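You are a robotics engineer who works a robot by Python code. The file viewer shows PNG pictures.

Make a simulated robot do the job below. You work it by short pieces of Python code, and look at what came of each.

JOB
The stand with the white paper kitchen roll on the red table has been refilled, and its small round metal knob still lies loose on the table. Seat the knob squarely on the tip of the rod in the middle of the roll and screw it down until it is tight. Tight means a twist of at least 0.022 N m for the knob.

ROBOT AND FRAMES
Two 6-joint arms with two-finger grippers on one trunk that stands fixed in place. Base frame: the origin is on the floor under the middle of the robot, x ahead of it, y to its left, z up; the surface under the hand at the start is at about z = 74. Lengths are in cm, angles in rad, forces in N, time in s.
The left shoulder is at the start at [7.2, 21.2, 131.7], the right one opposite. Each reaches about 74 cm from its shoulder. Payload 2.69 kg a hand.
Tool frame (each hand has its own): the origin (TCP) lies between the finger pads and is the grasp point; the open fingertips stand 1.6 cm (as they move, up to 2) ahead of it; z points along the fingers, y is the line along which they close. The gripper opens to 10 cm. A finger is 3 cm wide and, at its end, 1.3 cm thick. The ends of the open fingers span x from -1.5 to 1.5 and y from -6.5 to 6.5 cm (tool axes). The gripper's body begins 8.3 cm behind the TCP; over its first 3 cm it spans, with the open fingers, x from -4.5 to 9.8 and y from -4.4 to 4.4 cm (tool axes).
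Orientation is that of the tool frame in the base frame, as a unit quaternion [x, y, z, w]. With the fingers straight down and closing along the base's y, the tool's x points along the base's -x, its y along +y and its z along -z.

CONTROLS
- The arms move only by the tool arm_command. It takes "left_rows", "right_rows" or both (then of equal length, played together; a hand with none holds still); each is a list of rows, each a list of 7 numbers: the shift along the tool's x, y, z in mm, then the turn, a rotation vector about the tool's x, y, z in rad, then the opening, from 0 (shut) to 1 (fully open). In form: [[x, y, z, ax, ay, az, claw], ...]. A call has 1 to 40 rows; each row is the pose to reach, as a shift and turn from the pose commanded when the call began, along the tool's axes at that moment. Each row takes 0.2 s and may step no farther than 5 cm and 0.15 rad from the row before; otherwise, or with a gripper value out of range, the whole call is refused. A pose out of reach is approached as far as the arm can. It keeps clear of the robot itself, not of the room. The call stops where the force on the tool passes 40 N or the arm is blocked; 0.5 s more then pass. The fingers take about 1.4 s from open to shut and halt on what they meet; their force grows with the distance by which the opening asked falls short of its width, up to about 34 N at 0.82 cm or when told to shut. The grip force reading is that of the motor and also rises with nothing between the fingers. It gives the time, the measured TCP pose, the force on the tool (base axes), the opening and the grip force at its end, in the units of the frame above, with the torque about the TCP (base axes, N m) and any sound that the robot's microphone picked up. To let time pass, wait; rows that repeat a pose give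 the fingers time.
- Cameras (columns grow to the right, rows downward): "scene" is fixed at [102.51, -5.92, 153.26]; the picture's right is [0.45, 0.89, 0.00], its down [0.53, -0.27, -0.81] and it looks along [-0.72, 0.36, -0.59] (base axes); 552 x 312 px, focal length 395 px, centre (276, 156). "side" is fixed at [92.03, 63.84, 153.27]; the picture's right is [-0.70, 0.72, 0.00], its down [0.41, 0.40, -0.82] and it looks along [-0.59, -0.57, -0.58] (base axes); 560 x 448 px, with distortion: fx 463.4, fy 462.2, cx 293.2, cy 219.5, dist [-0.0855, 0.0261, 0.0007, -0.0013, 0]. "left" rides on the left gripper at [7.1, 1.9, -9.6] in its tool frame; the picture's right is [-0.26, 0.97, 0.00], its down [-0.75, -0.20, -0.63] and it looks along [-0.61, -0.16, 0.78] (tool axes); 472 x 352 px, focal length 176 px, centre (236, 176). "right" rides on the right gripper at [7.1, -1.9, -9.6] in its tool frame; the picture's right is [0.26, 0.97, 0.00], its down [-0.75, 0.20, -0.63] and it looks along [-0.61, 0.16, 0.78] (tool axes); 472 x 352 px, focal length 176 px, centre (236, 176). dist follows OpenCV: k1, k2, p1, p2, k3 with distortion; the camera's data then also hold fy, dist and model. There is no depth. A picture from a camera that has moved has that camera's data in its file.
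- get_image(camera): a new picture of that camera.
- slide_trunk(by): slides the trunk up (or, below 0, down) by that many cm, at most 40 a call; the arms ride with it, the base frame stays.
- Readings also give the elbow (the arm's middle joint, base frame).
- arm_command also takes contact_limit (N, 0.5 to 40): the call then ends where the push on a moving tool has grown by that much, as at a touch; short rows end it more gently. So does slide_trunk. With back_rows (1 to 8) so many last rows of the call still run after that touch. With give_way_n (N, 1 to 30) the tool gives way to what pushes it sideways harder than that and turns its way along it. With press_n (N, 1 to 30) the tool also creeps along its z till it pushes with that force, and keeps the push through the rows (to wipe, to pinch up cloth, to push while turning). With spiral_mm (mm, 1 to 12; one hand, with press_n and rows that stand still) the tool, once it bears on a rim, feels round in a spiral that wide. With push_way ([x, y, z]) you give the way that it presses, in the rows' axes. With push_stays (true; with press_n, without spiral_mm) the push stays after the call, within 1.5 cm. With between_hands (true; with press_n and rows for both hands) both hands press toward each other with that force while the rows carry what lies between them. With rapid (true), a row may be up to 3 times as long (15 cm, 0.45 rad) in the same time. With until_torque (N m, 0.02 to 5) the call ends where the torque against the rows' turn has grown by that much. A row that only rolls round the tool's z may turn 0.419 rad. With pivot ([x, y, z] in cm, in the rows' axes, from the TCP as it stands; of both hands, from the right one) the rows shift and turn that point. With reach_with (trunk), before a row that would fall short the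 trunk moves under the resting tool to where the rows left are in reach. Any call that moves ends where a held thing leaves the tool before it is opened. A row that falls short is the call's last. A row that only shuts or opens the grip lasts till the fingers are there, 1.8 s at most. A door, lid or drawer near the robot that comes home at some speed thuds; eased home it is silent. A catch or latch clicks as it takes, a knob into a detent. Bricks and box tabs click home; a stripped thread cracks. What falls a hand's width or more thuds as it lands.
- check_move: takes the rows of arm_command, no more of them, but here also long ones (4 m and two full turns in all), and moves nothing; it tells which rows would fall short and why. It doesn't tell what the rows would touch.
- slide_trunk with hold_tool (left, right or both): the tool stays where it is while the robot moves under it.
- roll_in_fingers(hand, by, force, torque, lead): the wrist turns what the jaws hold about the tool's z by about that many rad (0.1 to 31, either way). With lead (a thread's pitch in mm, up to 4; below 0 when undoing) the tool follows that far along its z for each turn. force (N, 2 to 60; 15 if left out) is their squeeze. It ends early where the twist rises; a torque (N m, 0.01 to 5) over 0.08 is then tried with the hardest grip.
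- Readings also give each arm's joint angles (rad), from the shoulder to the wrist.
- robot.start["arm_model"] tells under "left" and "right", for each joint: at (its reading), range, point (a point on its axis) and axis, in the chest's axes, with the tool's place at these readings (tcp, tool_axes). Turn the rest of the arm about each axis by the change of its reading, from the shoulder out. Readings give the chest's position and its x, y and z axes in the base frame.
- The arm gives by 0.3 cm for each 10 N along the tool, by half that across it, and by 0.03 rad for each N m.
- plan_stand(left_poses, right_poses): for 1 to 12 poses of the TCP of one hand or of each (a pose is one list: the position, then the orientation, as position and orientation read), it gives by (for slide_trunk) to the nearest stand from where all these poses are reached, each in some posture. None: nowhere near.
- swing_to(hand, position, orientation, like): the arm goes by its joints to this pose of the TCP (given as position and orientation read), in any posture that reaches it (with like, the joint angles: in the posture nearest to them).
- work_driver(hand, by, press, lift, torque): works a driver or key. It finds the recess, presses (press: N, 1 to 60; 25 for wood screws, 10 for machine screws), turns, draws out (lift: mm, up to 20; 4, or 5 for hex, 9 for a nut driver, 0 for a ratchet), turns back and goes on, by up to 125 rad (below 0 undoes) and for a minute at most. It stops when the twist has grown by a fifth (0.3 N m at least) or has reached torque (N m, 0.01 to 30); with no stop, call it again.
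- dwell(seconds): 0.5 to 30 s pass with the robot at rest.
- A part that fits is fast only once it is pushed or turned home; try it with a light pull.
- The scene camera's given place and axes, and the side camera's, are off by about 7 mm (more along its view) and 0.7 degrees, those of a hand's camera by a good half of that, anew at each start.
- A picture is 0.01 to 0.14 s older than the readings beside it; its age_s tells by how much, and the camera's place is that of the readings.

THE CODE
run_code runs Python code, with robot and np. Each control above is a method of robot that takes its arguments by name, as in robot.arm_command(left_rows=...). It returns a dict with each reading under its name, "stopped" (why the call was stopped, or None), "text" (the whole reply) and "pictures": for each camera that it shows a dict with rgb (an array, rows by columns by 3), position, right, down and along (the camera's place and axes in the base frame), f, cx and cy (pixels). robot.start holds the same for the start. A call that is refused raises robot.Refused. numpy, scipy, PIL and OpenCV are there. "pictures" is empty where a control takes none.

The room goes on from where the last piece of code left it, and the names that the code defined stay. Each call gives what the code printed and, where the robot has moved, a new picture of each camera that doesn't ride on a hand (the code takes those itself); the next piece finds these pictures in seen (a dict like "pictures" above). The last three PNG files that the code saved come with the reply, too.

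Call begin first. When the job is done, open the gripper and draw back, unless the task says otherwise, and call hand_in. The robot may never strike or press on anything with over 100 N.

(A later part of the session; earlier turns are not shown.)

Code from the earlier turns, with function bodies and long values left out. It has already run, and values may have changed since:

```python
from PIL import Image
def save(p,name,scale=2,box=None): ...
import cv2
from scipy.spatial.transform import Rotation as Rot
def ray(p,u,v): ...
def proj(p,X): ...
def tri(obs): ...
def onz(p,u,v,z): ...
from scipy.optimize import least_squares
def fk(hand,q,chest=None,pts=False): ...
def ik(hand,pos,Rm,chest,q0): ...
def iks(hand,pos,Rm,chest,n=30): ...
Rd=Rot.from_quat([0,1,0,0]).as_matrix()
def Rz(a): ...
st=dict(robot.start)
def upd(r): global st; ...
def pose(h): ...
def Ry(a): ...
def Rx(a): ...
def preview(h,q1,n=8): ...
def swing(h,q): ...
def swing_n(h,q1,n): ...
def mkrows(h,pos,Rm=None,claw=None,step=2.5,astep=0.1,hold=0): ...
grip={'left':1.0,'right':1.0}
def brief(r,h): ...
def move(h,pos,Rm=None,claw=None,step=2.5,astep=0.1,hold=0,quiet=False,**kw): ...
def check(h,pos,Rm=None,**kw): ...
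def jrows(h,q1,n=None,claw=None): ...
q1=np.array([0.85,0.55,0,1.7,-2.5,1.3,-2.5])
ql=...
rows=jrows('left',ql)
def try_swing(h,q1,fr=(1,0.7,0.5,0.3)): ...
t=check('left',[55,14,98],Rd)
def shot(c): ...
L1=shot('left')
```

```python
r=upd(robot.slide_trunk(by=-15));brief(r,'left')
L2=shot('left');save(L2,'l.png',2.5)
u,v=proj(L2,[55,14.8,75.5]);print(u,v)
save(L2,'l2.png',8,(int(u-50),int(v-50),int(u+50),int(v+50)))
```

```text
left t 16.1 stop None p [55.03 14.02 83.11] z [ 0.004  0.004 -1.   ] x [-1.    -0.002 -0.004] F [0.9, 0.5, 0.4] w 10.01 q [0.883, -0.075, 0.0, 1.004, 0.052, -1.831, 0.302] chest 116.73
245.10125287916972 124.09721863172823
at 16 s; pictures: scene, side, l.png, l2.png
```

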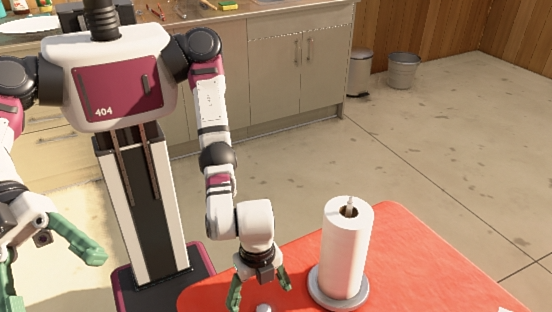

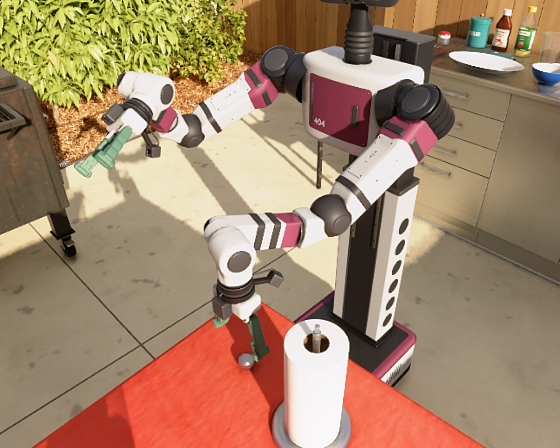

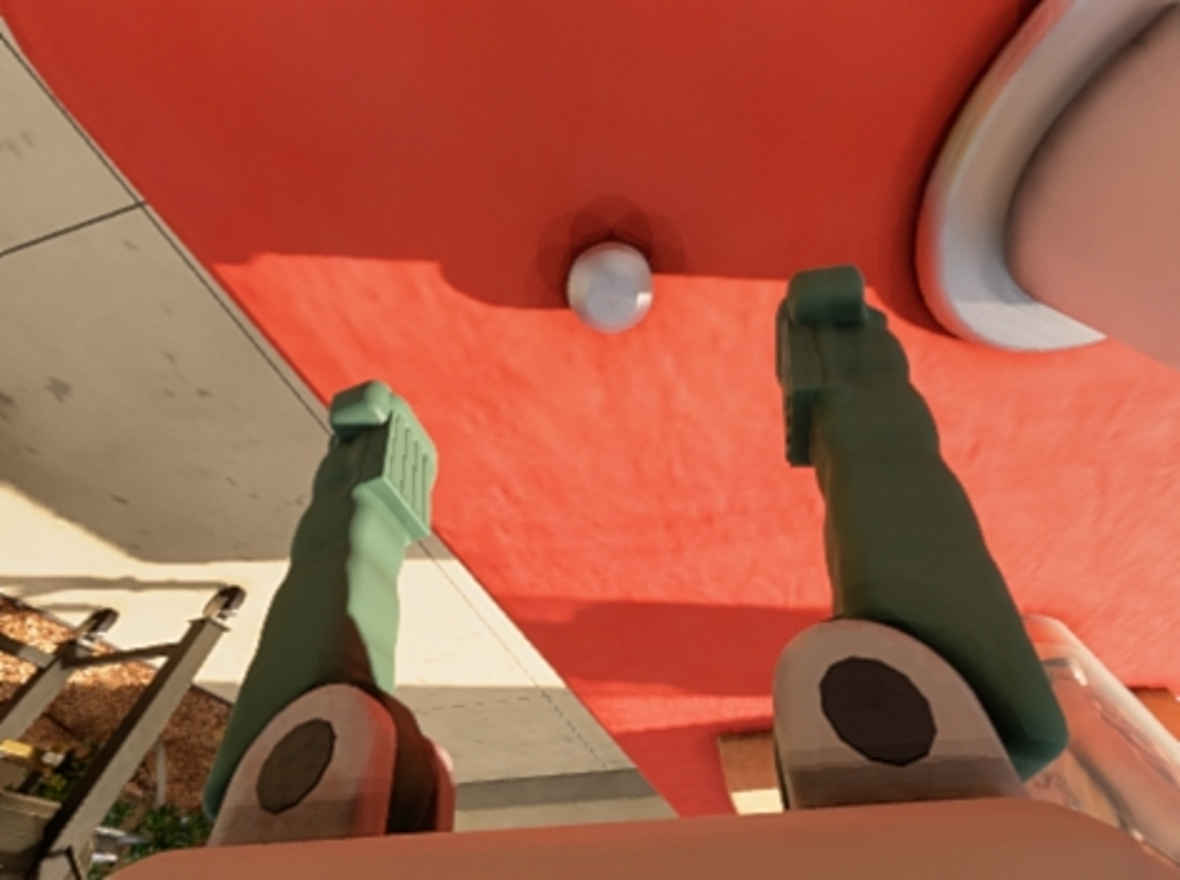

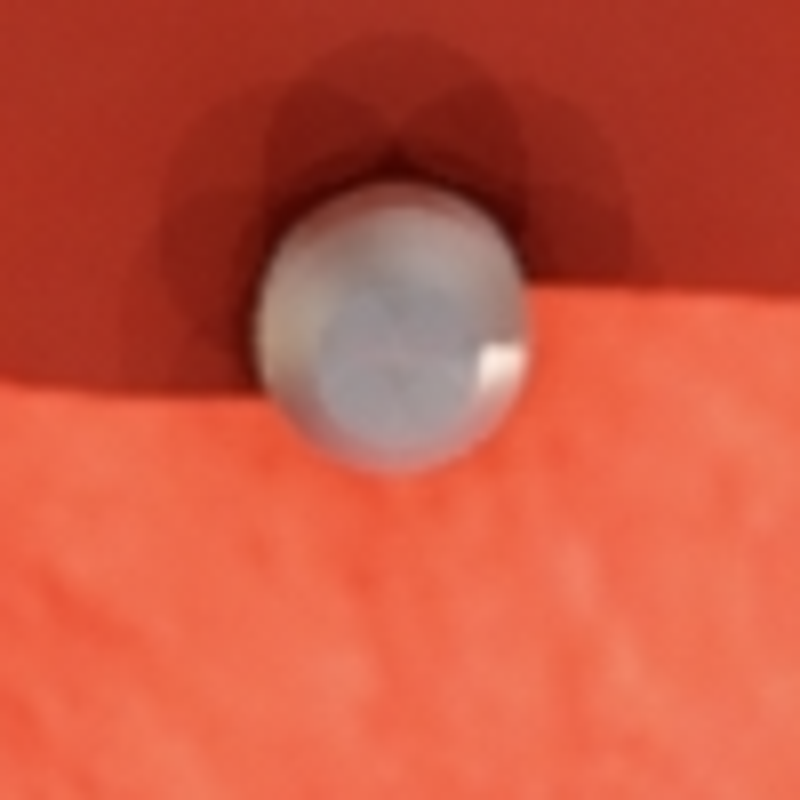

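```python
views=[]
def view(h='left'):
    p=shot(h);p['tp'],p['tR']=pose(h);return p
L2['tp'],L2['tR']=pose('left');views.append(L2)
def crop(p,X,half=30,scale=8):
    u,v=proj(p,X);u=int(round(u));v=int(round(v))
    im=Image.fromarray(np.asarray(p['rgb']).astype(np.uint8)).crop((u-half,v-half,u+half,v+half))
    return im.resize((2*half*scale,2*half*scale),Image.BICUBIC)
def sheet(ims,name,cols=3):
    w,h=ims[0].size;rows=(len(ims)+cols-1)//cols
    S=Image.new('RGB',(w*min(cols,len(ims)),h*rows))
    for i,im in enumerate(ims): S.paste(im,((i%cols)*w,(i//cols)*h))
    S.save(name)
K0=np.array([54.2,14.6,75.7])
for pos,Rm in [([54.2,14.5,81],Rd),([54.2,14.5,81],Rz(0.8)@Rd),([54.2,14.5,81],Rz(1.6)@Rd),([54.2,5,80],Rz(1.6)@Rd),([54.2,14.5,82],Rz(0.5)@Rd),([45,14,79.5],Ry(-0.2)@Rd)]:
    t=check('left',pos,Rm)
    if 'every row' not in t: print(t);continue
    r=move('left',pos,Rm,hold=1);views.append(view())
sheet([crop(p,K0,32,6) for p in views],'k.png',4)
```

```text
left t 17.0 stop None p [54.22 14.33 80.86] z [ 0.002  0.004 -1.   ] x [-1.    -0.002 -0.002] F [0.4, 0.5, -0.8] w 10.01 q [0.826, -0.084, 0.0, 1.018, 0.03, -1.792, 0.288] chest 116.67
left t 19.1 stop None p [54.32 14.59 80.96] z [-0.001 -0.007 -1.   ] x [-0.696 -0.718  0.006] F [0.1, 0.7, 0.0] w 10.01 q [0.831, -0.072, 0.0, 1.014, 0.051, -1.798, 1.084] chest 116.67
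left t 21.3 stop None p [54.16 14.46 81.09] z [-0.004  0.001 -1.   ] x [ 0.028 -1.    -0.001] F [-0.2, -0.7, -0.3] w 10.01 q [0.831, -0.08, 0.0, 1.019, 0.037, -1.808, 1.885] chest 116.67
left t 22.7 stop None p [54.09  5.11 79.77] z [ 0.    -0.003 -1.   ] x [ 0.028 -1.     0.003] F [0.9, -0.4, -0.9] w 10.01 q [0.969, -0.246, 0.0, 0.716, -0.03, -1.621, 2.04] chest 116.69
left t 25.3 stop None p [54.24 14.38 82.29] z [-0.002 -0.    -1.   ] x [-0.877 -0.48   0.002] F [-0.6, -0.7, -0.2] w 10.01 q [0.843, -0.077, 0.0, 1.042, 0.042, -1.841, 0.792] chest 116.69
left hand would fall short: row 4, 5, 6 (row 4: the arm would meet the robot's body; short by 1.3 cm and 0.07 rad; no clear posture reaches the last pose from here; it does with the tool turned by [-0.262, 0.0, -0.052] rad about the base axes; with reach_with the robot looks for a place from which the rows are in reach)
at 25 s; pictures: scene, side, k.png
```

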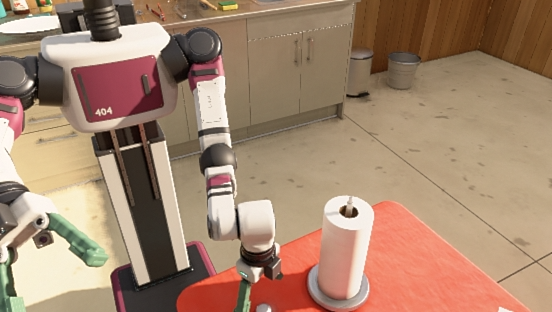

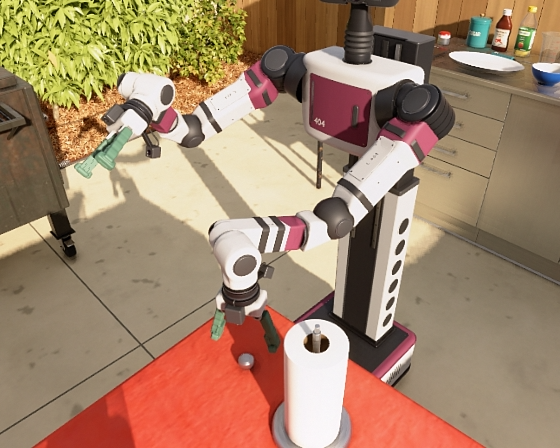

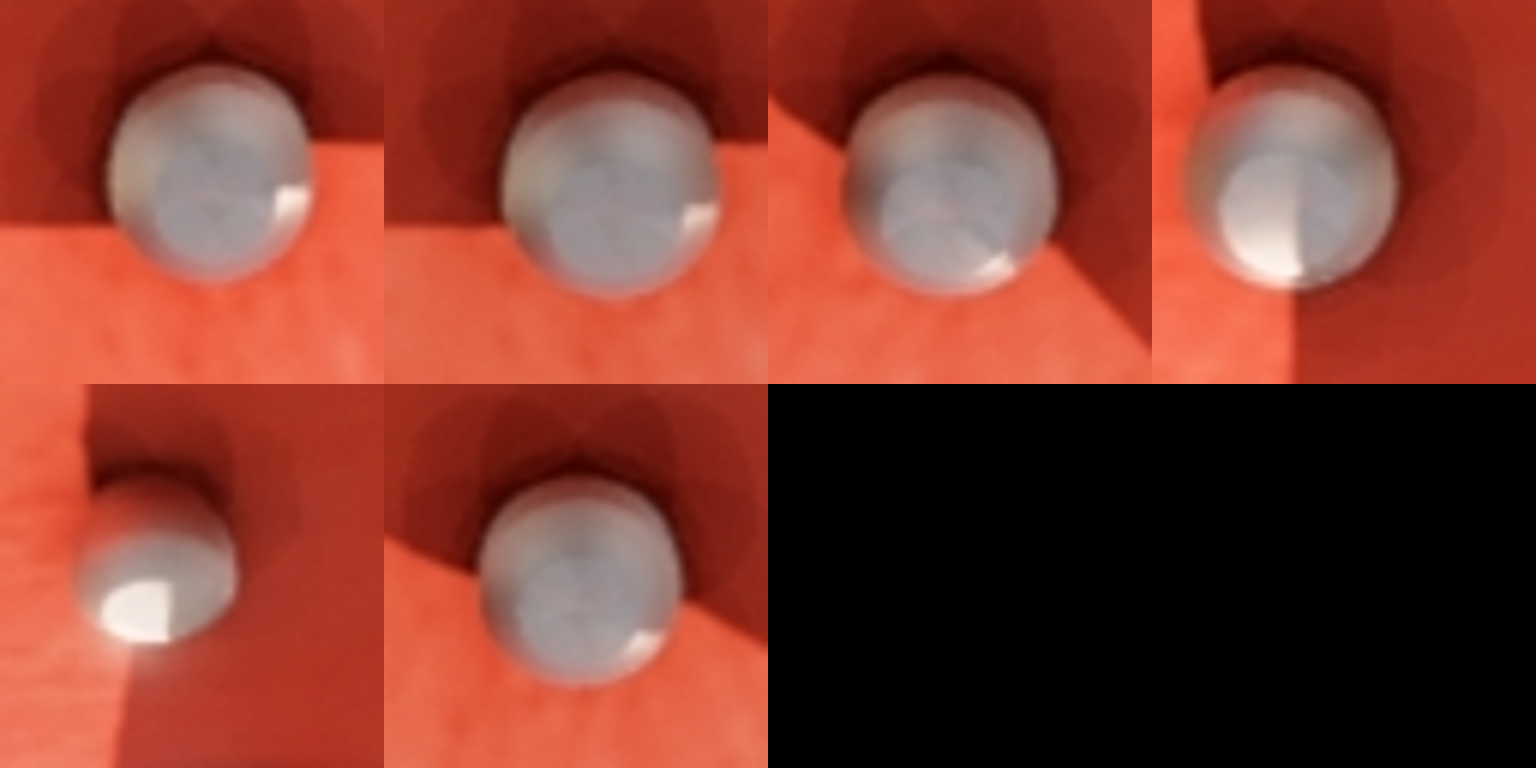

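```python
from scipy.ndimage import map_coordinates,gaussian_filter
def corr(p,c):
    # c: 3 shifts (cm) and 3 turns (rad) in tool axes
    q=dict(p);Rt=p['tR'];dR=Rt@Rot.from_rotvec(c[3:6]).as_matrix()@Rt.T
    q['position']=np.array(p['position'])+Rt@c[:3]
    for k in('right','down','along'): q[k]=dR@np.array(p[k])
    return q
def edges(p,c0,r0,n=48):
    im=np.asarray(p['rgb']).astype(float)
    red=(im[...,0]-im[...,1])/(im[...,0]+im[...,1]+10)
    out=[]
    for a in np.linspace(0,2*np.pi,n,endpoint=False):
        rs=np.arange(r0*0.75,r0*1.3,0.1)
        u=c0[0]+rs*np.cos(a);v=c0[1]+rs*np.sin(a)
        f=map_coordinates(red,[v,u],order=1)
        g=gaussian_filter(np.gradient(f),5);i=np.argmax(g)
        if g[i]>0.005 and 0<i<len(rs)-1: out.append((u[i],v[i]))
    return np.array(out)
cs=[(211/6,174/6),(610/6-64,184/6),(950/6-128,184/6),(1291/6-192,177/6),(155/6,557/6-64),(581/6-64,581/6-64)]
rs0=[17.5,18.5,18.3,18.3,14,17.3]
E=[]
for p,c,r0 in zip(views,cs,rs0):
    u,v=np.round(proj(p,K0));E.append(edges(p,(u-32+c[0]-.5,v-32+c[1]-.5),r0))
def rays(p,uv):
    x=(uv[:,0]+.5-p['cx'])/p['f'];y=(uv[:,1]+.5-p['cy'])/p['f']
    d=np.array(p['along'])[None]+x[:,None]*np.array(p['right'])+y[:,None]*np.array(p['down'])
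    return np.array(p['position']),d/np.linalg.norm(d,axis=1)[:,None]
def res(x):
    out=[]
    for p,e in zip(views,E):
        o,d=rays(corr(p,x[4:]),e)
        out.append((np.linalg.norm(np.cross(x[:3]-o,d),axis=1)-x[3])/0.05)
    return np.r_[np.concatenate(out),x[4:7]/0.3,x[7:]/0.005]
s=least_squares(res,np.r_[K0,1.6,np.zeros(6)],loss='soft_l1');print(s.x,np.std(s.fun));xk=s.x
print(np.sqrt(np.diag(np.linalg.inv(s.jac.T@s.jac))))
from PIL import ImageDraw
ims=[]
for p,e in zip(views,E):
    im=crop(p,K0,32,6);u,v=np.round(proj(p,K0));dr=ImageDraw.Draw(im)
    for a,b in e: dr.point([((a+.5-u+32)*6+i,(b+.5-v+32)*6+j) for i in(0,1) for j in(0,1)],fill=(0,255,0))
    ims.append(im)
sheet(ims,'k.png',3)
```

```text
[54.968 15.047 75.66   1.656 -0.358 -0.82   0.21  -0.049 -0.031 -0.003] 1.8832859739862131
[0.016 0.019 0.434 0.013 0.081 0.184 0.398 0.011 0.008 0.003]
at 25 s; pictures: k.png
```

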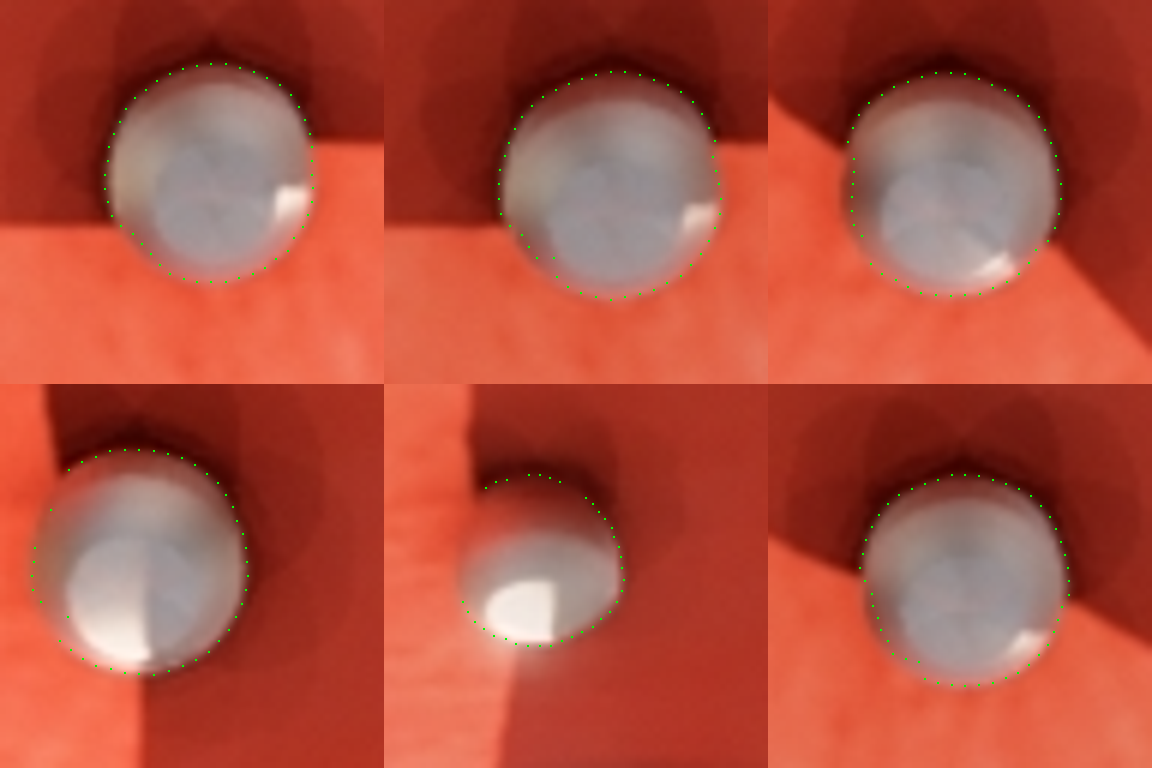

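```python
L1['tp']=np.array([55.,13.99,98.04]);L1['tR']=Rd.copy()
sift=cv2.SIFT_create(contrastThreshold=0.01)
def mask_f(p):
    m=np.full((352,472),255,np.uint8)
    cv2.fillPoly(m,[np.array([[125,145],[165,145],[182,185],[175,225],[168,275],[190,300],[190,325],[305,320],[305,255],[322,240],[305,185],[305,100],[360,100],[385,170],[435,290],[420,315],[472,335],[472,352],[20,352],[75,335],[90,270]])],0)
    return m
def feats(p):
    g=cv2.cvtColor(np.asarray(p['rgb']).astype(np.uint8),cv2.COLOR_RGB2GRAY)
    g2=cv2.resize(g,None,fx=2,fy=2,interpolation=cv2.INTER_CUBIC)
    k,d=sift.detectAndCompute(g2,cv2.resize(mask_f(p),None,fx=2,fy=2,interpolation=cv2.INTER_NEAREST))
    return (np.array([a.pt for a in k])+0.25)/2-0.5,d
def epi(p1,p2,a,b):
    o1,d1=rays(p1,a);o2,d2=rays(p2,b);t=o2-o1
    n1=np.cross(t,d1);n2=np.cross(t,d2)
    e=np.sum(n1*d2,1)
    return e/np.sqrt(np.sum(n1**2,1)+np.sum(n2**2,1))*176
def pairs(vs):
    F=[feats(p) for p in vs];M=[];bf=cv2.BFMatcher()
    for i in range(len(vs)):
        for j in range(i+1,len(vs)):
            mm=[m for m,n in bf.knnMatch(F[i][1],F[j][1],k=2) if m.distance<0.7*n.distance]
            if len(mm)<5: continue
            a=F[i][0][[m.queryIdx for m in mm]];b=F[j][0][[m.trainIdx for m in mm]]
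            e=epi(vs[i],vs[j],a,b);k=np.abs(e)<3
            if k.sum()>4: M.append((i,j,a[k],b[k]))
    return M
vs=[L1]+views;M=pairs(vs);print([(i,j,len(a)) for i,j,a,b in M])
def resc(c):
    cv=[corr(p,c) for p in vs]
    return np.r_[np.concatenate([epi(cv[i],cv[j],a,b) for i,j,a,b in M])/0.3,c[:3]/0.3,c[3:]/0.005]
print(np.median(np.abs(resc(np.zeros(6))))*.3)
s=least_squares(resc,np.zeros(6),loss='cauchy');cL=s.x;print(cL,np.median(np.abs(s.fun))*.3,np.sqrt(np.diag(np.linalg.inv(s.jac.T@s.jac))))
def res2(x): return res(np.r_[x,cL])[:-6]
s=least_squares(res2,np.r_[K0,1.6],loss='soft_l1');print(s.x,np.std(s.fun))
```

```text
[(0, 1, 157), (0, 2, 117), (0, 3, 62), (0, 5, 9), (0, 6, 76), (1, 2, 265), (1, 3, 62), (1, 4, 5), (1, 6, 69), (2, 3, 50), (2, 4, 10), (2, 5, 5), (2, 6, 69), (3, 4, 51), (3, 5, 15), (3, 6, 173), (4, 5, 64), (4, 6, 26), (5, 6, 8)]
0.5873431720491692
[-0.665  0.096  0.168  0.001 -0.001  0.013] 0.4224664154766235 [0.034 0.029 0.468 0.001 0.001 0.002]
[54.982 15.052 75.196  1.693] 2.0311086403083216
at 25 s; pictures: none, as the robot has not moved
```

```python
Ra=Rz(1.57)@Rd
r=move('left',[54.98,15.05,80],Ra,claw=0.65,hold=2)
r=move('left',[54.98,15.05,78],Ra,hold=1)
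p=view();save(p,'l.png',2)
```

```text
left t 28.0 stop None p [55.02 15.18 79.96] z [ 0.01   0.004 -1.   ] x [ 0.003 -1.    -0.004] F [0.2, -0.7, -0.3] w 6.51 q [0.848, -0.059, 0.0, 0.935, 0.049, -1.726, 1.848] chest 116.69
left t 28.7 stop None p [55.02 15.14 78.11] z [-0.003  0.    -1.   ] x [-0.007 -1.     0.   ] F [-0.5, 0.0, -0.4] w 6.51 q [0.86, -0.061, 0.0, 0.833, 0.058, -1.648, 1.84] chest 116.69
at 29 s; pictures: scene, side, l.png
```

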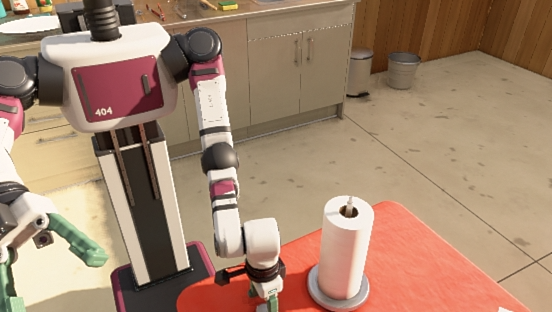

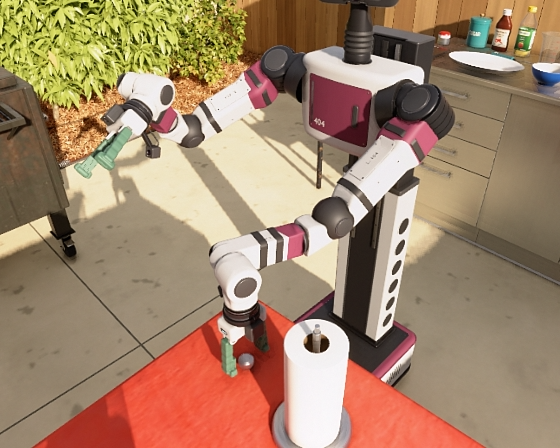

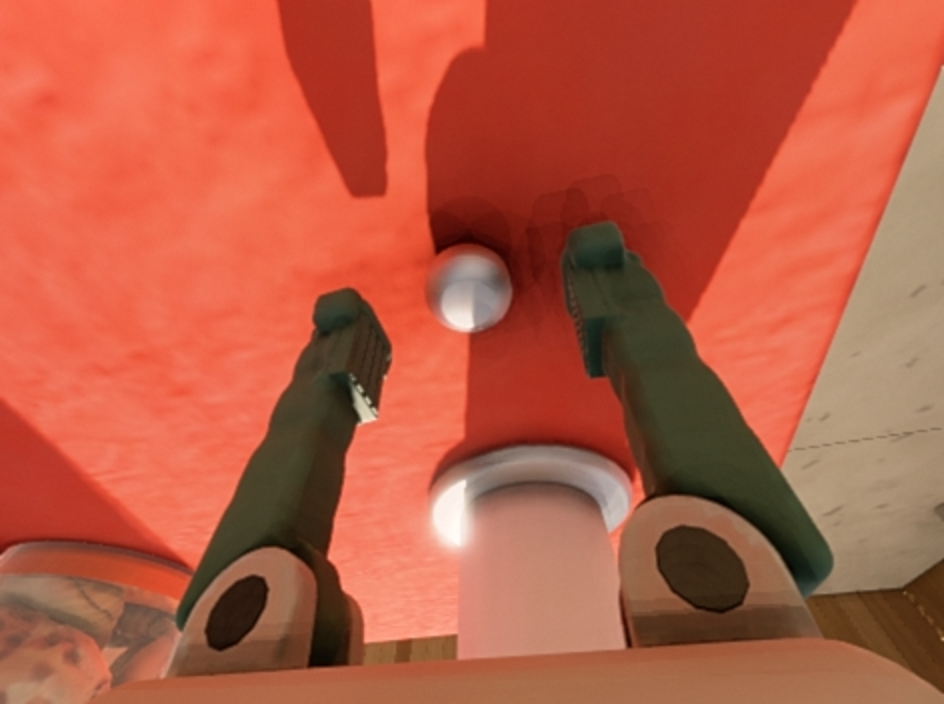

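```python
r=move('left',[54.98,15.05,74.6],Ra,step=0.15,contact_limit=3);print(r['text'])
ztouch=pose('left')[0][2]
r=upd(robot.arm_command(left_rows=[[0,0,-5,0,0,0,0.65]]*2));brief(r,'left')
p=view();save(p,'l.png',4,(150,80,330,230))
```

```text
left t 32.5 stop stopped in row 16 (left hand): the force on the tool changed by as much as was asked; the commanded pose now lies on the row's line, as far along as the tool got p [54.94 15.05 75.95] z [-0.003  0.    -1.   ] x [ 0. -1.  0.] F [-0.2, 0.1, 0.2] w 6.51 q [0.878, -0.063, 0.0, 0.712, 0.061, -1.541, 1.847] chest 116.69
clock: 32.5
left_position: [54.94, 15.05, 75.95]
left_orientation: [-0.707, 0.707, 0.001, -0.001]
left_force: [-0.2, 0.1, 0.2]
left_ft_torque: [0.02, -0.01, 0.02]
left_grip_width: 6.51
left_finger_force: 0.2
left_joint angles: [0.878, -0.063, 0.0, 0.712, 0.061, -1.541, 1.847]
left_elbow: [30.9, 15.31, 99.98]
right_position: [62.77, -16.21, 112.35]
right_orientation: [0.098, 0.827, 0.228, 0.504]
right_force: [0.4, 1.2, 0.9]
right_ft_torque: [0.01, -0.01, -0.02]
right_grip_width: 10.0
right_finger_force: 0.2
right_joint angles: [0.848, 0.55, 0.0, 1.698, -2.499, 1.299, -2.505]
right_elbow: [31.01, -32.56, 103.82]
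left joints allow a turn about the tool's z of: [4.712, -1.047]
trunk travel left (down, up): [-72.5, 21.5]
chest position: [-0.04, 0.05, 116.69]
chest axes: [[1.0, 0.0, 0.0], [0.0, 1.0, 0.0001], [0.0, -0.0001, 1.0]]
stopped in row 16 (left hand): the force on the tool changed by as much as was asked; the commanded pose now lies on the row's line, as far along as the tool got
left t 33.0 stop None p [54.91 14.9  76.49] z [-0.004 -0.001 -1.   ] x [ 0.    -1.     0.001] F [-0.4, -0.7, -0.3] w 6.51 q [0.866, -0.065, 0.0, 0.756, 0.056, -1.576, 1.848] chest 116.69
at 33 s; pictures: scene, side, l.png
```

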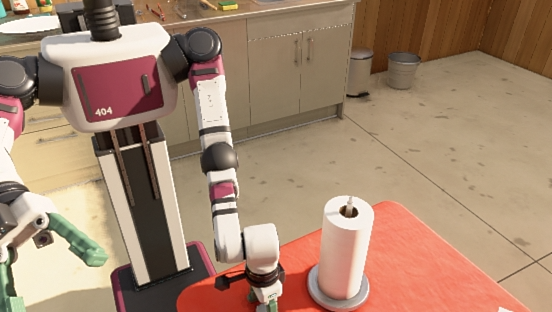

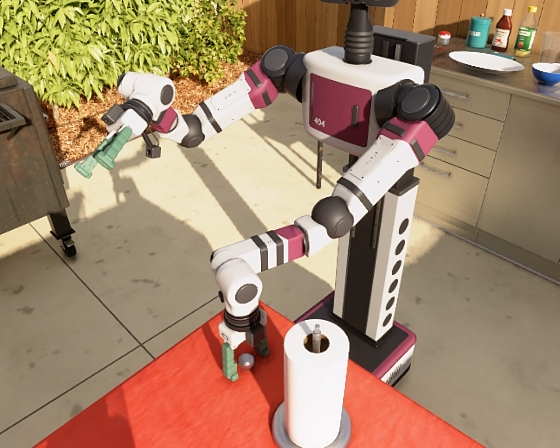

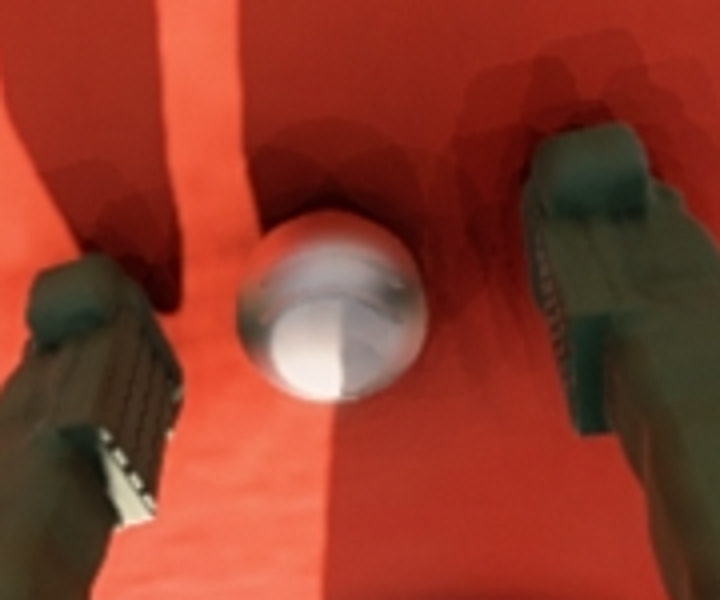

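```python
r=move('left',[54.98,15.05,76.2],Ra,hold=1)
rows=[[0,0,0,0,0,0,c] for c in (0.55,0.45,0.40,0.36,0.32,0.28)]
r=upd(robot.arm_command(left_rows=rows));grip['left']=0.28;brief(r,'left');print(r['left_finger_force'])
p=view();save(p,'l.png',4,(150,80,330,230))
```

```text
left t 33.6 stop None p [55.1  15.25 76.22] z [-0.004 -0.001 -1.   ] x [ 0.    -1.     0.001] F [-0.3, 0.2, 0.1] w 6.51 q [0.876, -0.059, 0.0, 0.724, 0.063, -1.552, 1.845] chest 116.69
left t 35.8 stop None p [55.07 15.22 76.27] z [-0.006 -0.    -1.   ] x [ 0.003 -1.    -0.   ] F [-0.2, 0.8, 0.8] w 3.08 q [0.876, -0.059, 0.0, 0.724, 0.063, -1.555, 1.845] chest 116.69
8.3
at 36 s; pictures: scene, side, l.png
```

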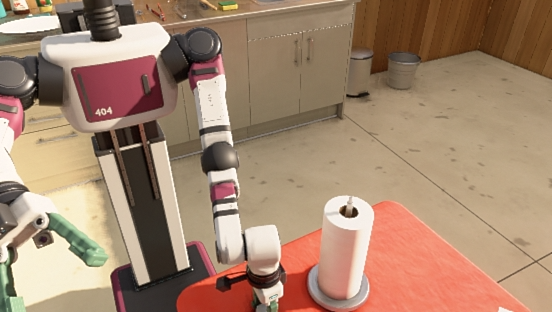

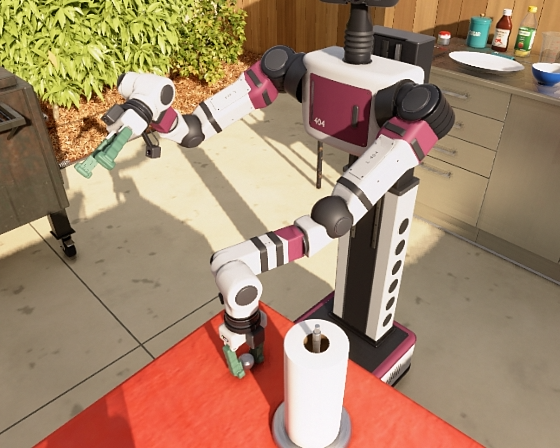

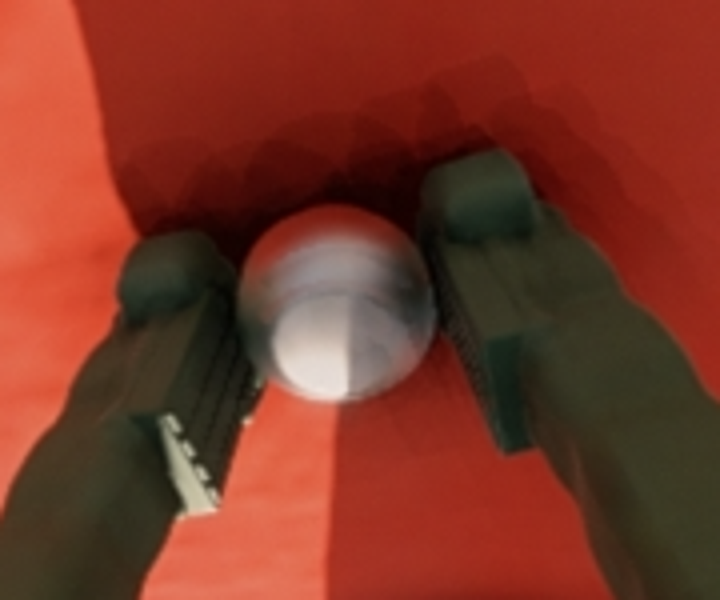

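```python
pA=view()
r=upd(robot.arm_command(left_rows=[[0,0,0,0,0,0,c] for c in (0.34,0.42,0.55)]));grip['left']=0.55
r=move('left',[55.0,15.1,76.7],Ra)
r=move('left',[55.05,15.05,76.6],Rd,hold=1)
r=move('left',[55.05,15.05,76.2],Rd,hold=1)
p=view();save(p,'l.png',4,(150,80,330,230))
```

```text
left t 37.7 stop None p [54.88 15.01 76.57] z [ 0.008  0.003 -1.   ] x [-0.008 -1.    -0.003] F [-0.9, 0.2, -0.2] w 5.51 q [0.846, -0.068, 0.0, 0.799, 0.044, -1.59, 1.838] chest 116.69
left t 41.5 stop None p [55.13 15.04 76.6 ] z [-0.004  0.002 -1.   ] x [-1.    -0.004  0.004] F [0.0, -0.2, -1.4] w 5.51 q [0.876, -0.061, 0.0, 0.745, 0.059, -1.574, 0.279] chest 116.69
left t 42.1 stop None p [55.07 15.02 76.07] z [ 0.004 -0.004 -1.   ] x [-1.     0.006 -0.004] F [-0.2, 0.1, 0.8] w 5.51 q [0.862, -0.063, 0.0, 0.754, 0.058, -1.56, 0.269] chest 116.69
at 42 s; pictures: scene, side, l.png
```

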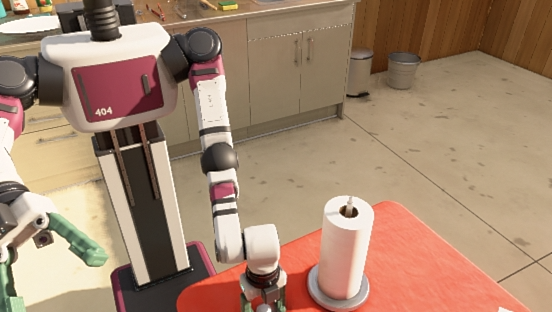

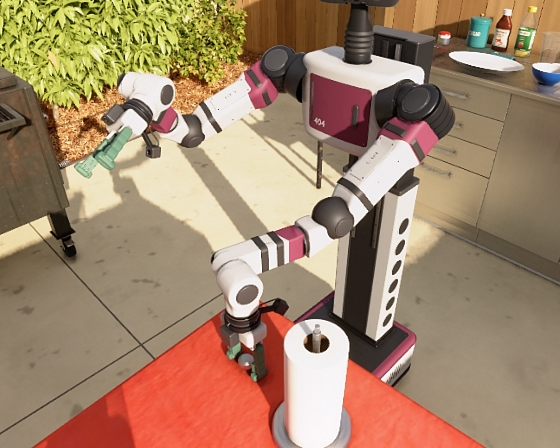

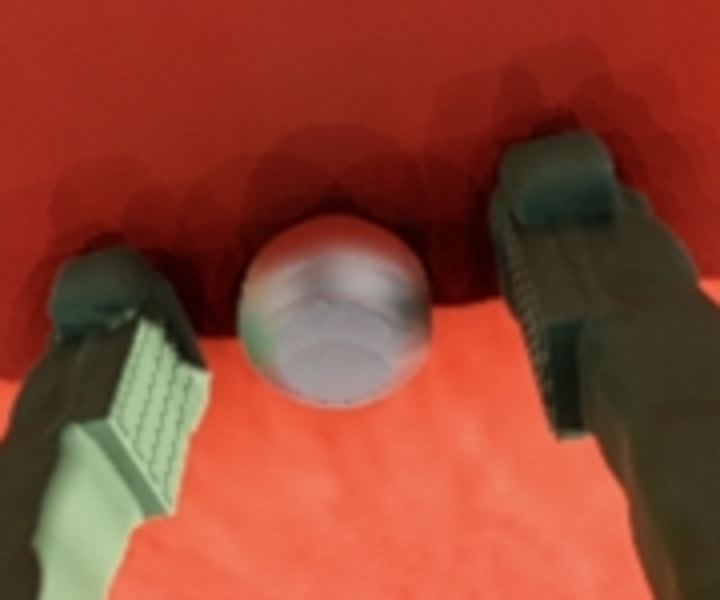

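```python
r=upd(robot.arm_command(left_rows=[[0,0,-0.8,0,0,0,0.55]]*2));brief(r,'left')
rows=[[0,0,0,0,0,0,c] for c in (0.45,0.40,0.36,0.32,0.28,0.245)]
r=upd(robot.arm_command(left_rows=rows));grip['left']=0.245;brief(r,'left');print(r['left_finger_force'])
pG=view();gp,gR=pose('left')
r=upd(robot.arm_command(left_rows=[[0,0,-z,0,0,0,0.245] for z in (3,8,16,28,40,50)]));brief(r,'left');print(r['left_finger_force'])
pH=view()
def cr(p,box,s): return Image.fromarray(np.asarray(p['rgb']).astype(np.uint8)).crop(box).resize(((box[2]-box[0])*s,(box[3]-box[1])*s),Image.BICUBIC)
sheet([cr(q,(175,105,295,215),4) for q in (pA,pG,pH)],'l.png')
```

```text
left t 42.6 stop None p [54.96 15.17 76.3 ] z [ 0.004 -0.004 -1.   ] x [-1.     0.006 -0.004] F [0.8, -0.5, 0.9] w 5.51 q [0.857, -0.063, 0.0, 0.768, 0.056, -1.571, 0.269] chest 116.69
left t 45.4 stop None p [54.95 15.07 76.22] z [ 0.002 -0.002 -1.   ] x [-1.     0.006 -0.002] F [0.4, -0.4, -0.2] w 3.26 q [0.866, -0.063, 0.0, 0.75, 0.058, -1.562, 0.269] chest 116.69
26.3
left t 47.0 stop None p [54.9  14.99 81.48] z [ 0.004 -0.002 -1.   ] x [-1.     0.006 -0.004] F [0.9, 0.0, -1.4] w 2.49 q [0.853, -0.058, 0.0, 0.986, 0.059, -1.785, 0.276] chest 116.69
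0.2
at 47 s; pictures: scene, side, l.png
```

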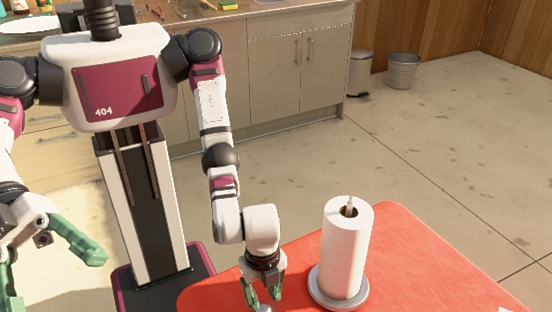

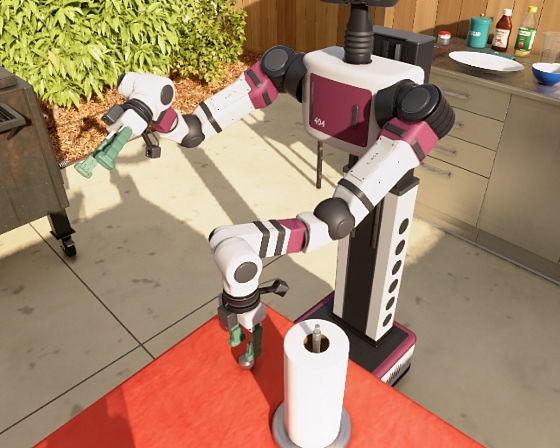

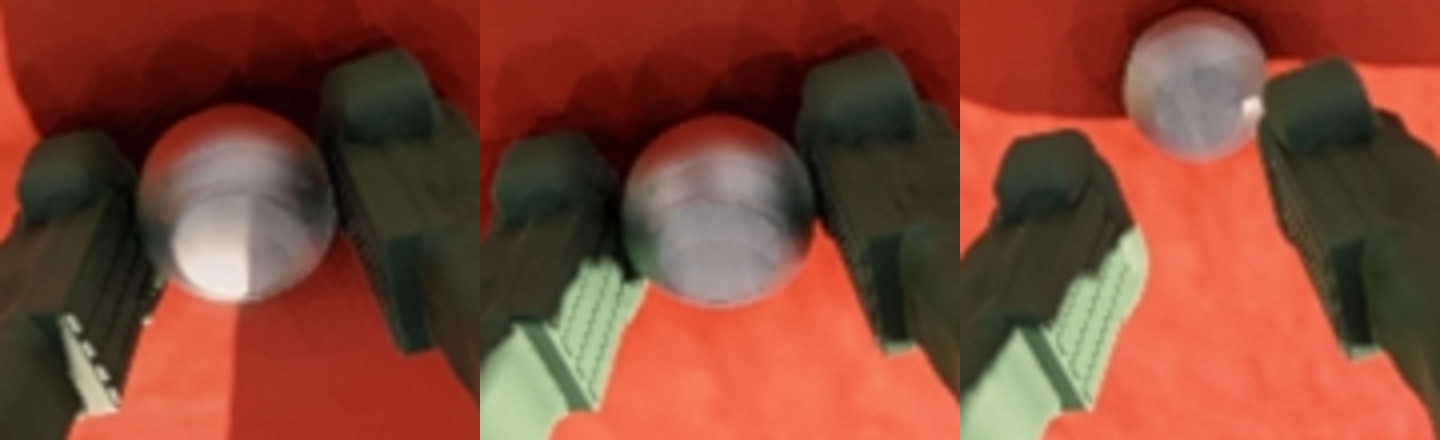

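```python
print(r['text'])
def Rtool(zdir,xhint):
    z=np.array(zdir,float);z/=np.linalg.norm(z);x=np.array(xhint,float);x-=z*(x@z);x/=np.linalg.norm(x)
    return np.c_[x,np.cross(z,x),z]
th=0.96
for az in (0.0,0.3):
    Rv=Rtool([np.sin(th)*np.sin(az),np.sin(th)*np.cos(az),-np.cos(th)],[0,0,-1])
    for q in iks('right',[55-12*np.sin(az),15-12*np.cos(az),79],Rv,st['chest position'],14): print(az,q)
print(st['right_joint angles'])
for uv in [(355/2.5,185/2.5),(530/2.5,490/2.5),(680/2.5,770/2.5),(275/2.5,40/2.5)]: print(onz(L1,*uv,74))
```

```text
clock: 47.0
left_position: [54.9, 14.99, 81.48]
left_orientation: [0.003, 1.0, -0.001, 0.002]
left_force: [0.9, 0.0, -1.4]
left_ft_torque: [0.0, 0.0, 0.0]
left_grip_width: 2.49
left_finger_force: 0.2
left_joint angles: [0.853, -0.058, 0.0, 0.986, 0.059, -1.785, 0.276]
left_elbow: [30.54, 15.72, 99.44]
right_position: [62.78, -16.21, 112.35]
right_orientation: [0.098, 0.827, 0.228, 0.504]
right_force: [0.5, -0.5, -0.2]
right_ft_torque: [-0.01, -0.02, 0.02]
right_grip_width: 10.0
right_finger_force: 0.1
right_joint angles: [0.848, 0.55, 0.0, 1.698, -2.499, 1.299, -2.505]
right_elbow: [31.01, -32.56, 103.82]
left joints allow a turn about the tool's z of: [3.142, -2.618]
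trunk travel left (down, up): [-72.5, 21.5]
chest position: [-0.03, 0.05, 116.69]
chest axes: [[1.0, 0.0, -0.0001], [0.0, 1.0, 0.0001], [0.0001, -0.0001, 1.0]]
0.3 [ 0.513 -0.018  0.     0.912 -2.151  1.105  1.692]
0.3 [ 0.479 -0.208  0.     1.322  0.684 -1.307 -1.1  ]
[0.848, 0.55, 0.0, 1.698, -2.499, 1.299, -2.505]
[49.097 -0.642 74.   ]
[79.541  0.776 74.   ]
[186.261   3.138  74.   ]
[41.631 -0.818 74.   ]
at 47 s; pictures: none, as the robot has not moved
```

```python
def jmove(h,q1,show=False):
    rows=jrows(h,q1);t=robot.check_move(**{h+'_rows':rows})['text']
    if 'every row' not in t: raise Exception(t)
    r=upd(robot.arm_command(**{h+'_rows':rows}));brief(r,h);return r
q=np.array(st['right_joint angles']);q[6]=-0.4;jmove('right',q)
q=np.array(st['right_joint angles']);q[6]=1.69;jmove('right',q)
az=0.3;Rv=Rtool([np.sin(th)*np.sin(az),np.sin(th)*np.cos(az),-np.cos(th)],[0,0,-1])
q1,e=ik('right',np.array([51,-1,88.]),Rv,st['chest position'],[0.513,-0.018,0,0.912,-2.151,1.105,1.692]);print(q1,e);preview('right',q1)
```

```text
right t 48.0 stop stopped in row 4 (left hand): the held thing left the tool; the commanded pose is now the measured one p [ 62.68 -16.32 112.37] z [ 0.88   0.276 -0.387] x [-0.475  0.552 -0.686] F [0.6, -0.6, 0.2] w 10.0 q [0.845, 0.548, 0.0, 1.703, -2.501, 1.297, -2.313] chest 116.69
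Traceback (most recent call last):
  File "code26", line 7, in <module>
    q=np.array(st['right_joint angles']);q[6]=1.69;jmove('right',q)
                                                   ~~~~~^^^^^^^^^^^
  File "code26", line 4, in jmove
    if 'every row' not in t: raise Exception(t)
                             ^^^^^^^^^^^^^^^^^^
Exception: right hand would fall short: row 30, 31, 32, 33, 34, 35, 36, 37 (row 30: joint 6 at its end (1 is at the shoulder); short by 0.1 cm and 2.339 rad; another posture of the arm reaches the last pose; with reach_with the robot looks for a place from which the rows are in reach)
at 48 s; pictures: scene, side
```

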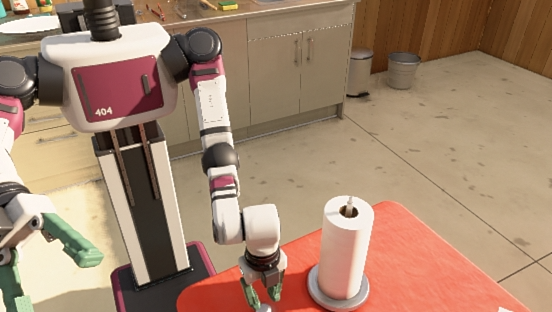

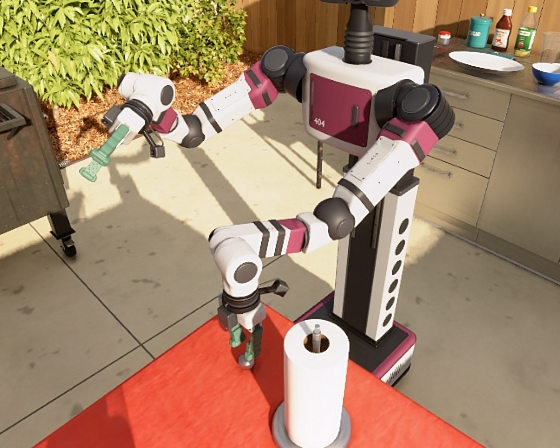

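```python
r=upd(robot.arm_command(left_rows=[[0,0,0,0,0,0,0.55]]));grip['left']=0.55
pK=view();save(pK,'l.png',4,(150,60,330,210))
q=np.array(st['right_joint angles']);q[6]=-0.3;jmove('right',q)
q=np.array(st['right_joint angles']);q[6]=1.69;jmove('right',q)
az=0.3;Rv=Rtool([np.sin(th)*np.sin(az),np.sin(th)*np.cos(az),-np.cos(th)],[0,0,-1])
q1,e=ik('right',np.array([51,-1,88.]),Rv,st['chest position'],[0.513,-0.018,0,0.912,-2.151,1.105,1.692]);print(q1,e);preview('right',q1)
```

```text
right t 52.9 stop None p [ 62.72 -16.35 112.39] z [ 0.879  0.277 -0.389] x [0.227 0.475 0.85 ] F [-0.1, 0.4, 0.1] w 10.0 q [0.846, 0.552, 0.0, 1.695, -2.492, 1.295, -0.304] chest 116.69
right t 57.1 stop None p [ 62.76 -16.33 112.49] z [ 0.88   0.275 -0.388] x [ 0.289 -0.957 -0.024] F [0.1, -0.8, 0.7] w 10.0 q [0.848, 0.548, 0.0, 1.7, -2.501, 1.299, 1.695] chest 116.69
[ 0.505  0.116  0.     1.309 -2.132  1.369  2.001] 3.6577912565173215e-14
0.0 tcp [ 63. -16. 112.] z [ 0.88  0.28 -0.39] elbow [ 31. -33. 104.] wrist [ 45. -22. 120.]
0.14 tcp [ 62. -14. 108.] z [ 0.81  0.35 -0.47] elbow [ 31. -31. 102.] wrist [ 46. -21. 118.]
0.29 tcp [ 61. -12. 104.] z [ 0.73  0.42 -0.54] elbow [ 30. -30. 100.] wrist [ 46. -21. 115.]
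0.43 tcp [ 60. -10. 100.] z [ 0.63  0.5  -0.59] elbow [ 29. -29.  98.] wrist [ 47. -20. 112.]
0.57 tcp [58. -8. 96.] z [ 0.53  0.57 -0.62] elbow [ 28. -27.  97.] wrist [ 47. -20. 109.]
0.71 tcp [56. -6. 93.] z [ 0.43  0.65 -0.63] elbow [ 27. -26.  95.] wrist [ 47. -19. 106.]
0.86 tcp [53. -3. 90.] z [ 0.34  0.72 -0.61] elbow [ 25. -25.  94.] wrist [ 47. -18. 103.]
1.0 tcp [51. -1. 88.] z [ 0.24  0.78 -0.57] elbow [ 24. -23.  93.] wrist [ 46. -17. 100.]
at 57 s; pictures: scene, side, l.png
```

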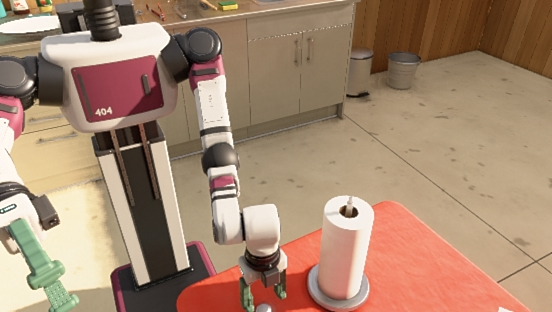

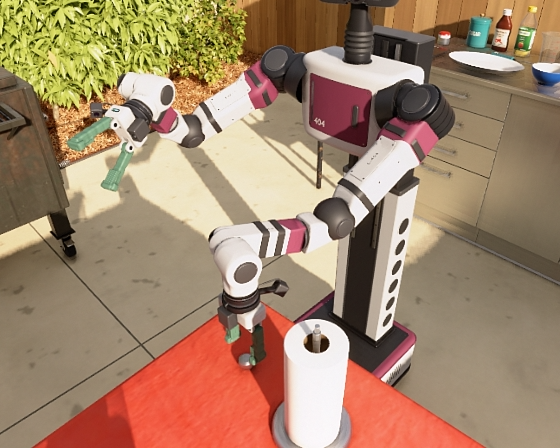

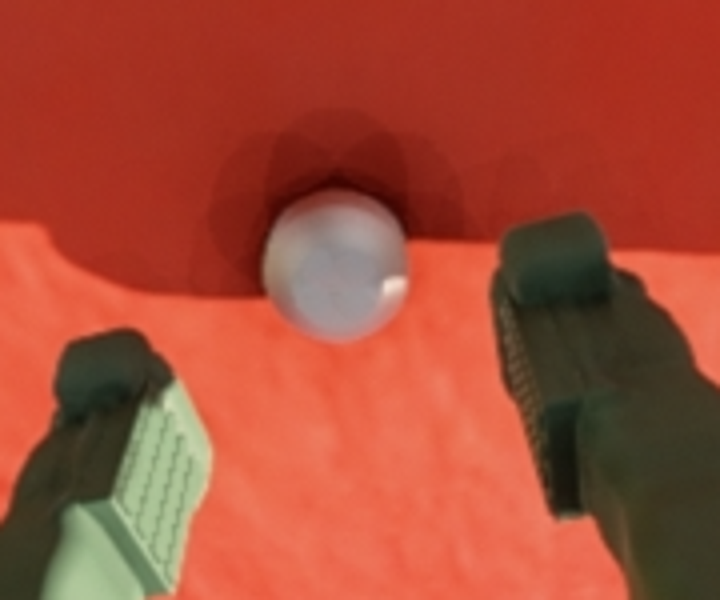

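```python
jmove('right',q1)
r=move('right',[51.3,1.5,79],Rv,hold=1,contact_limit=8)
r=move('left',[55.0,15.05,82],Ra,hold=1)
pR=view('right');save(pR,'r.png',2.5);crop(pR,[55,15,77],50,8).save('r2.png')
```

```text
right t 60.2 stop None p [51.1  -1.04 88.03] z [ 0.241  0.782 -0.575] x [-0.169 -0.549 -0.818] F [0.1, -0.4, 0.1] w 10.0 q [0.508, 0.117, 0.0, 1.307, -2.133, 1.372, 2.002] chest 116.69
right t 64.3 stop None p [51.22  1.41 78.93] z [ 0.241  0.782 -0.575] x [-0.169 -0.549 -0.818] F [0.7, 0.3, 0.6] w 10.0 q [0.487, 0.024, 0.0, 0.948, -2.121, 1.14, 1.682] chest 116.69
left t 67.9 stop None p [55.01 15.1  82.02] z [-0.001  0.004 -1.   ] x [-0.    -1.    -0.004] F [-1.2, -0.7, -0.7] w 5.46 q [0.869, -0.056, 0.0, 0.986, 0.059, -1.808, 1.855] chest 116.69
at 68 s; pictures: scene, side, r.png, r2.png
```

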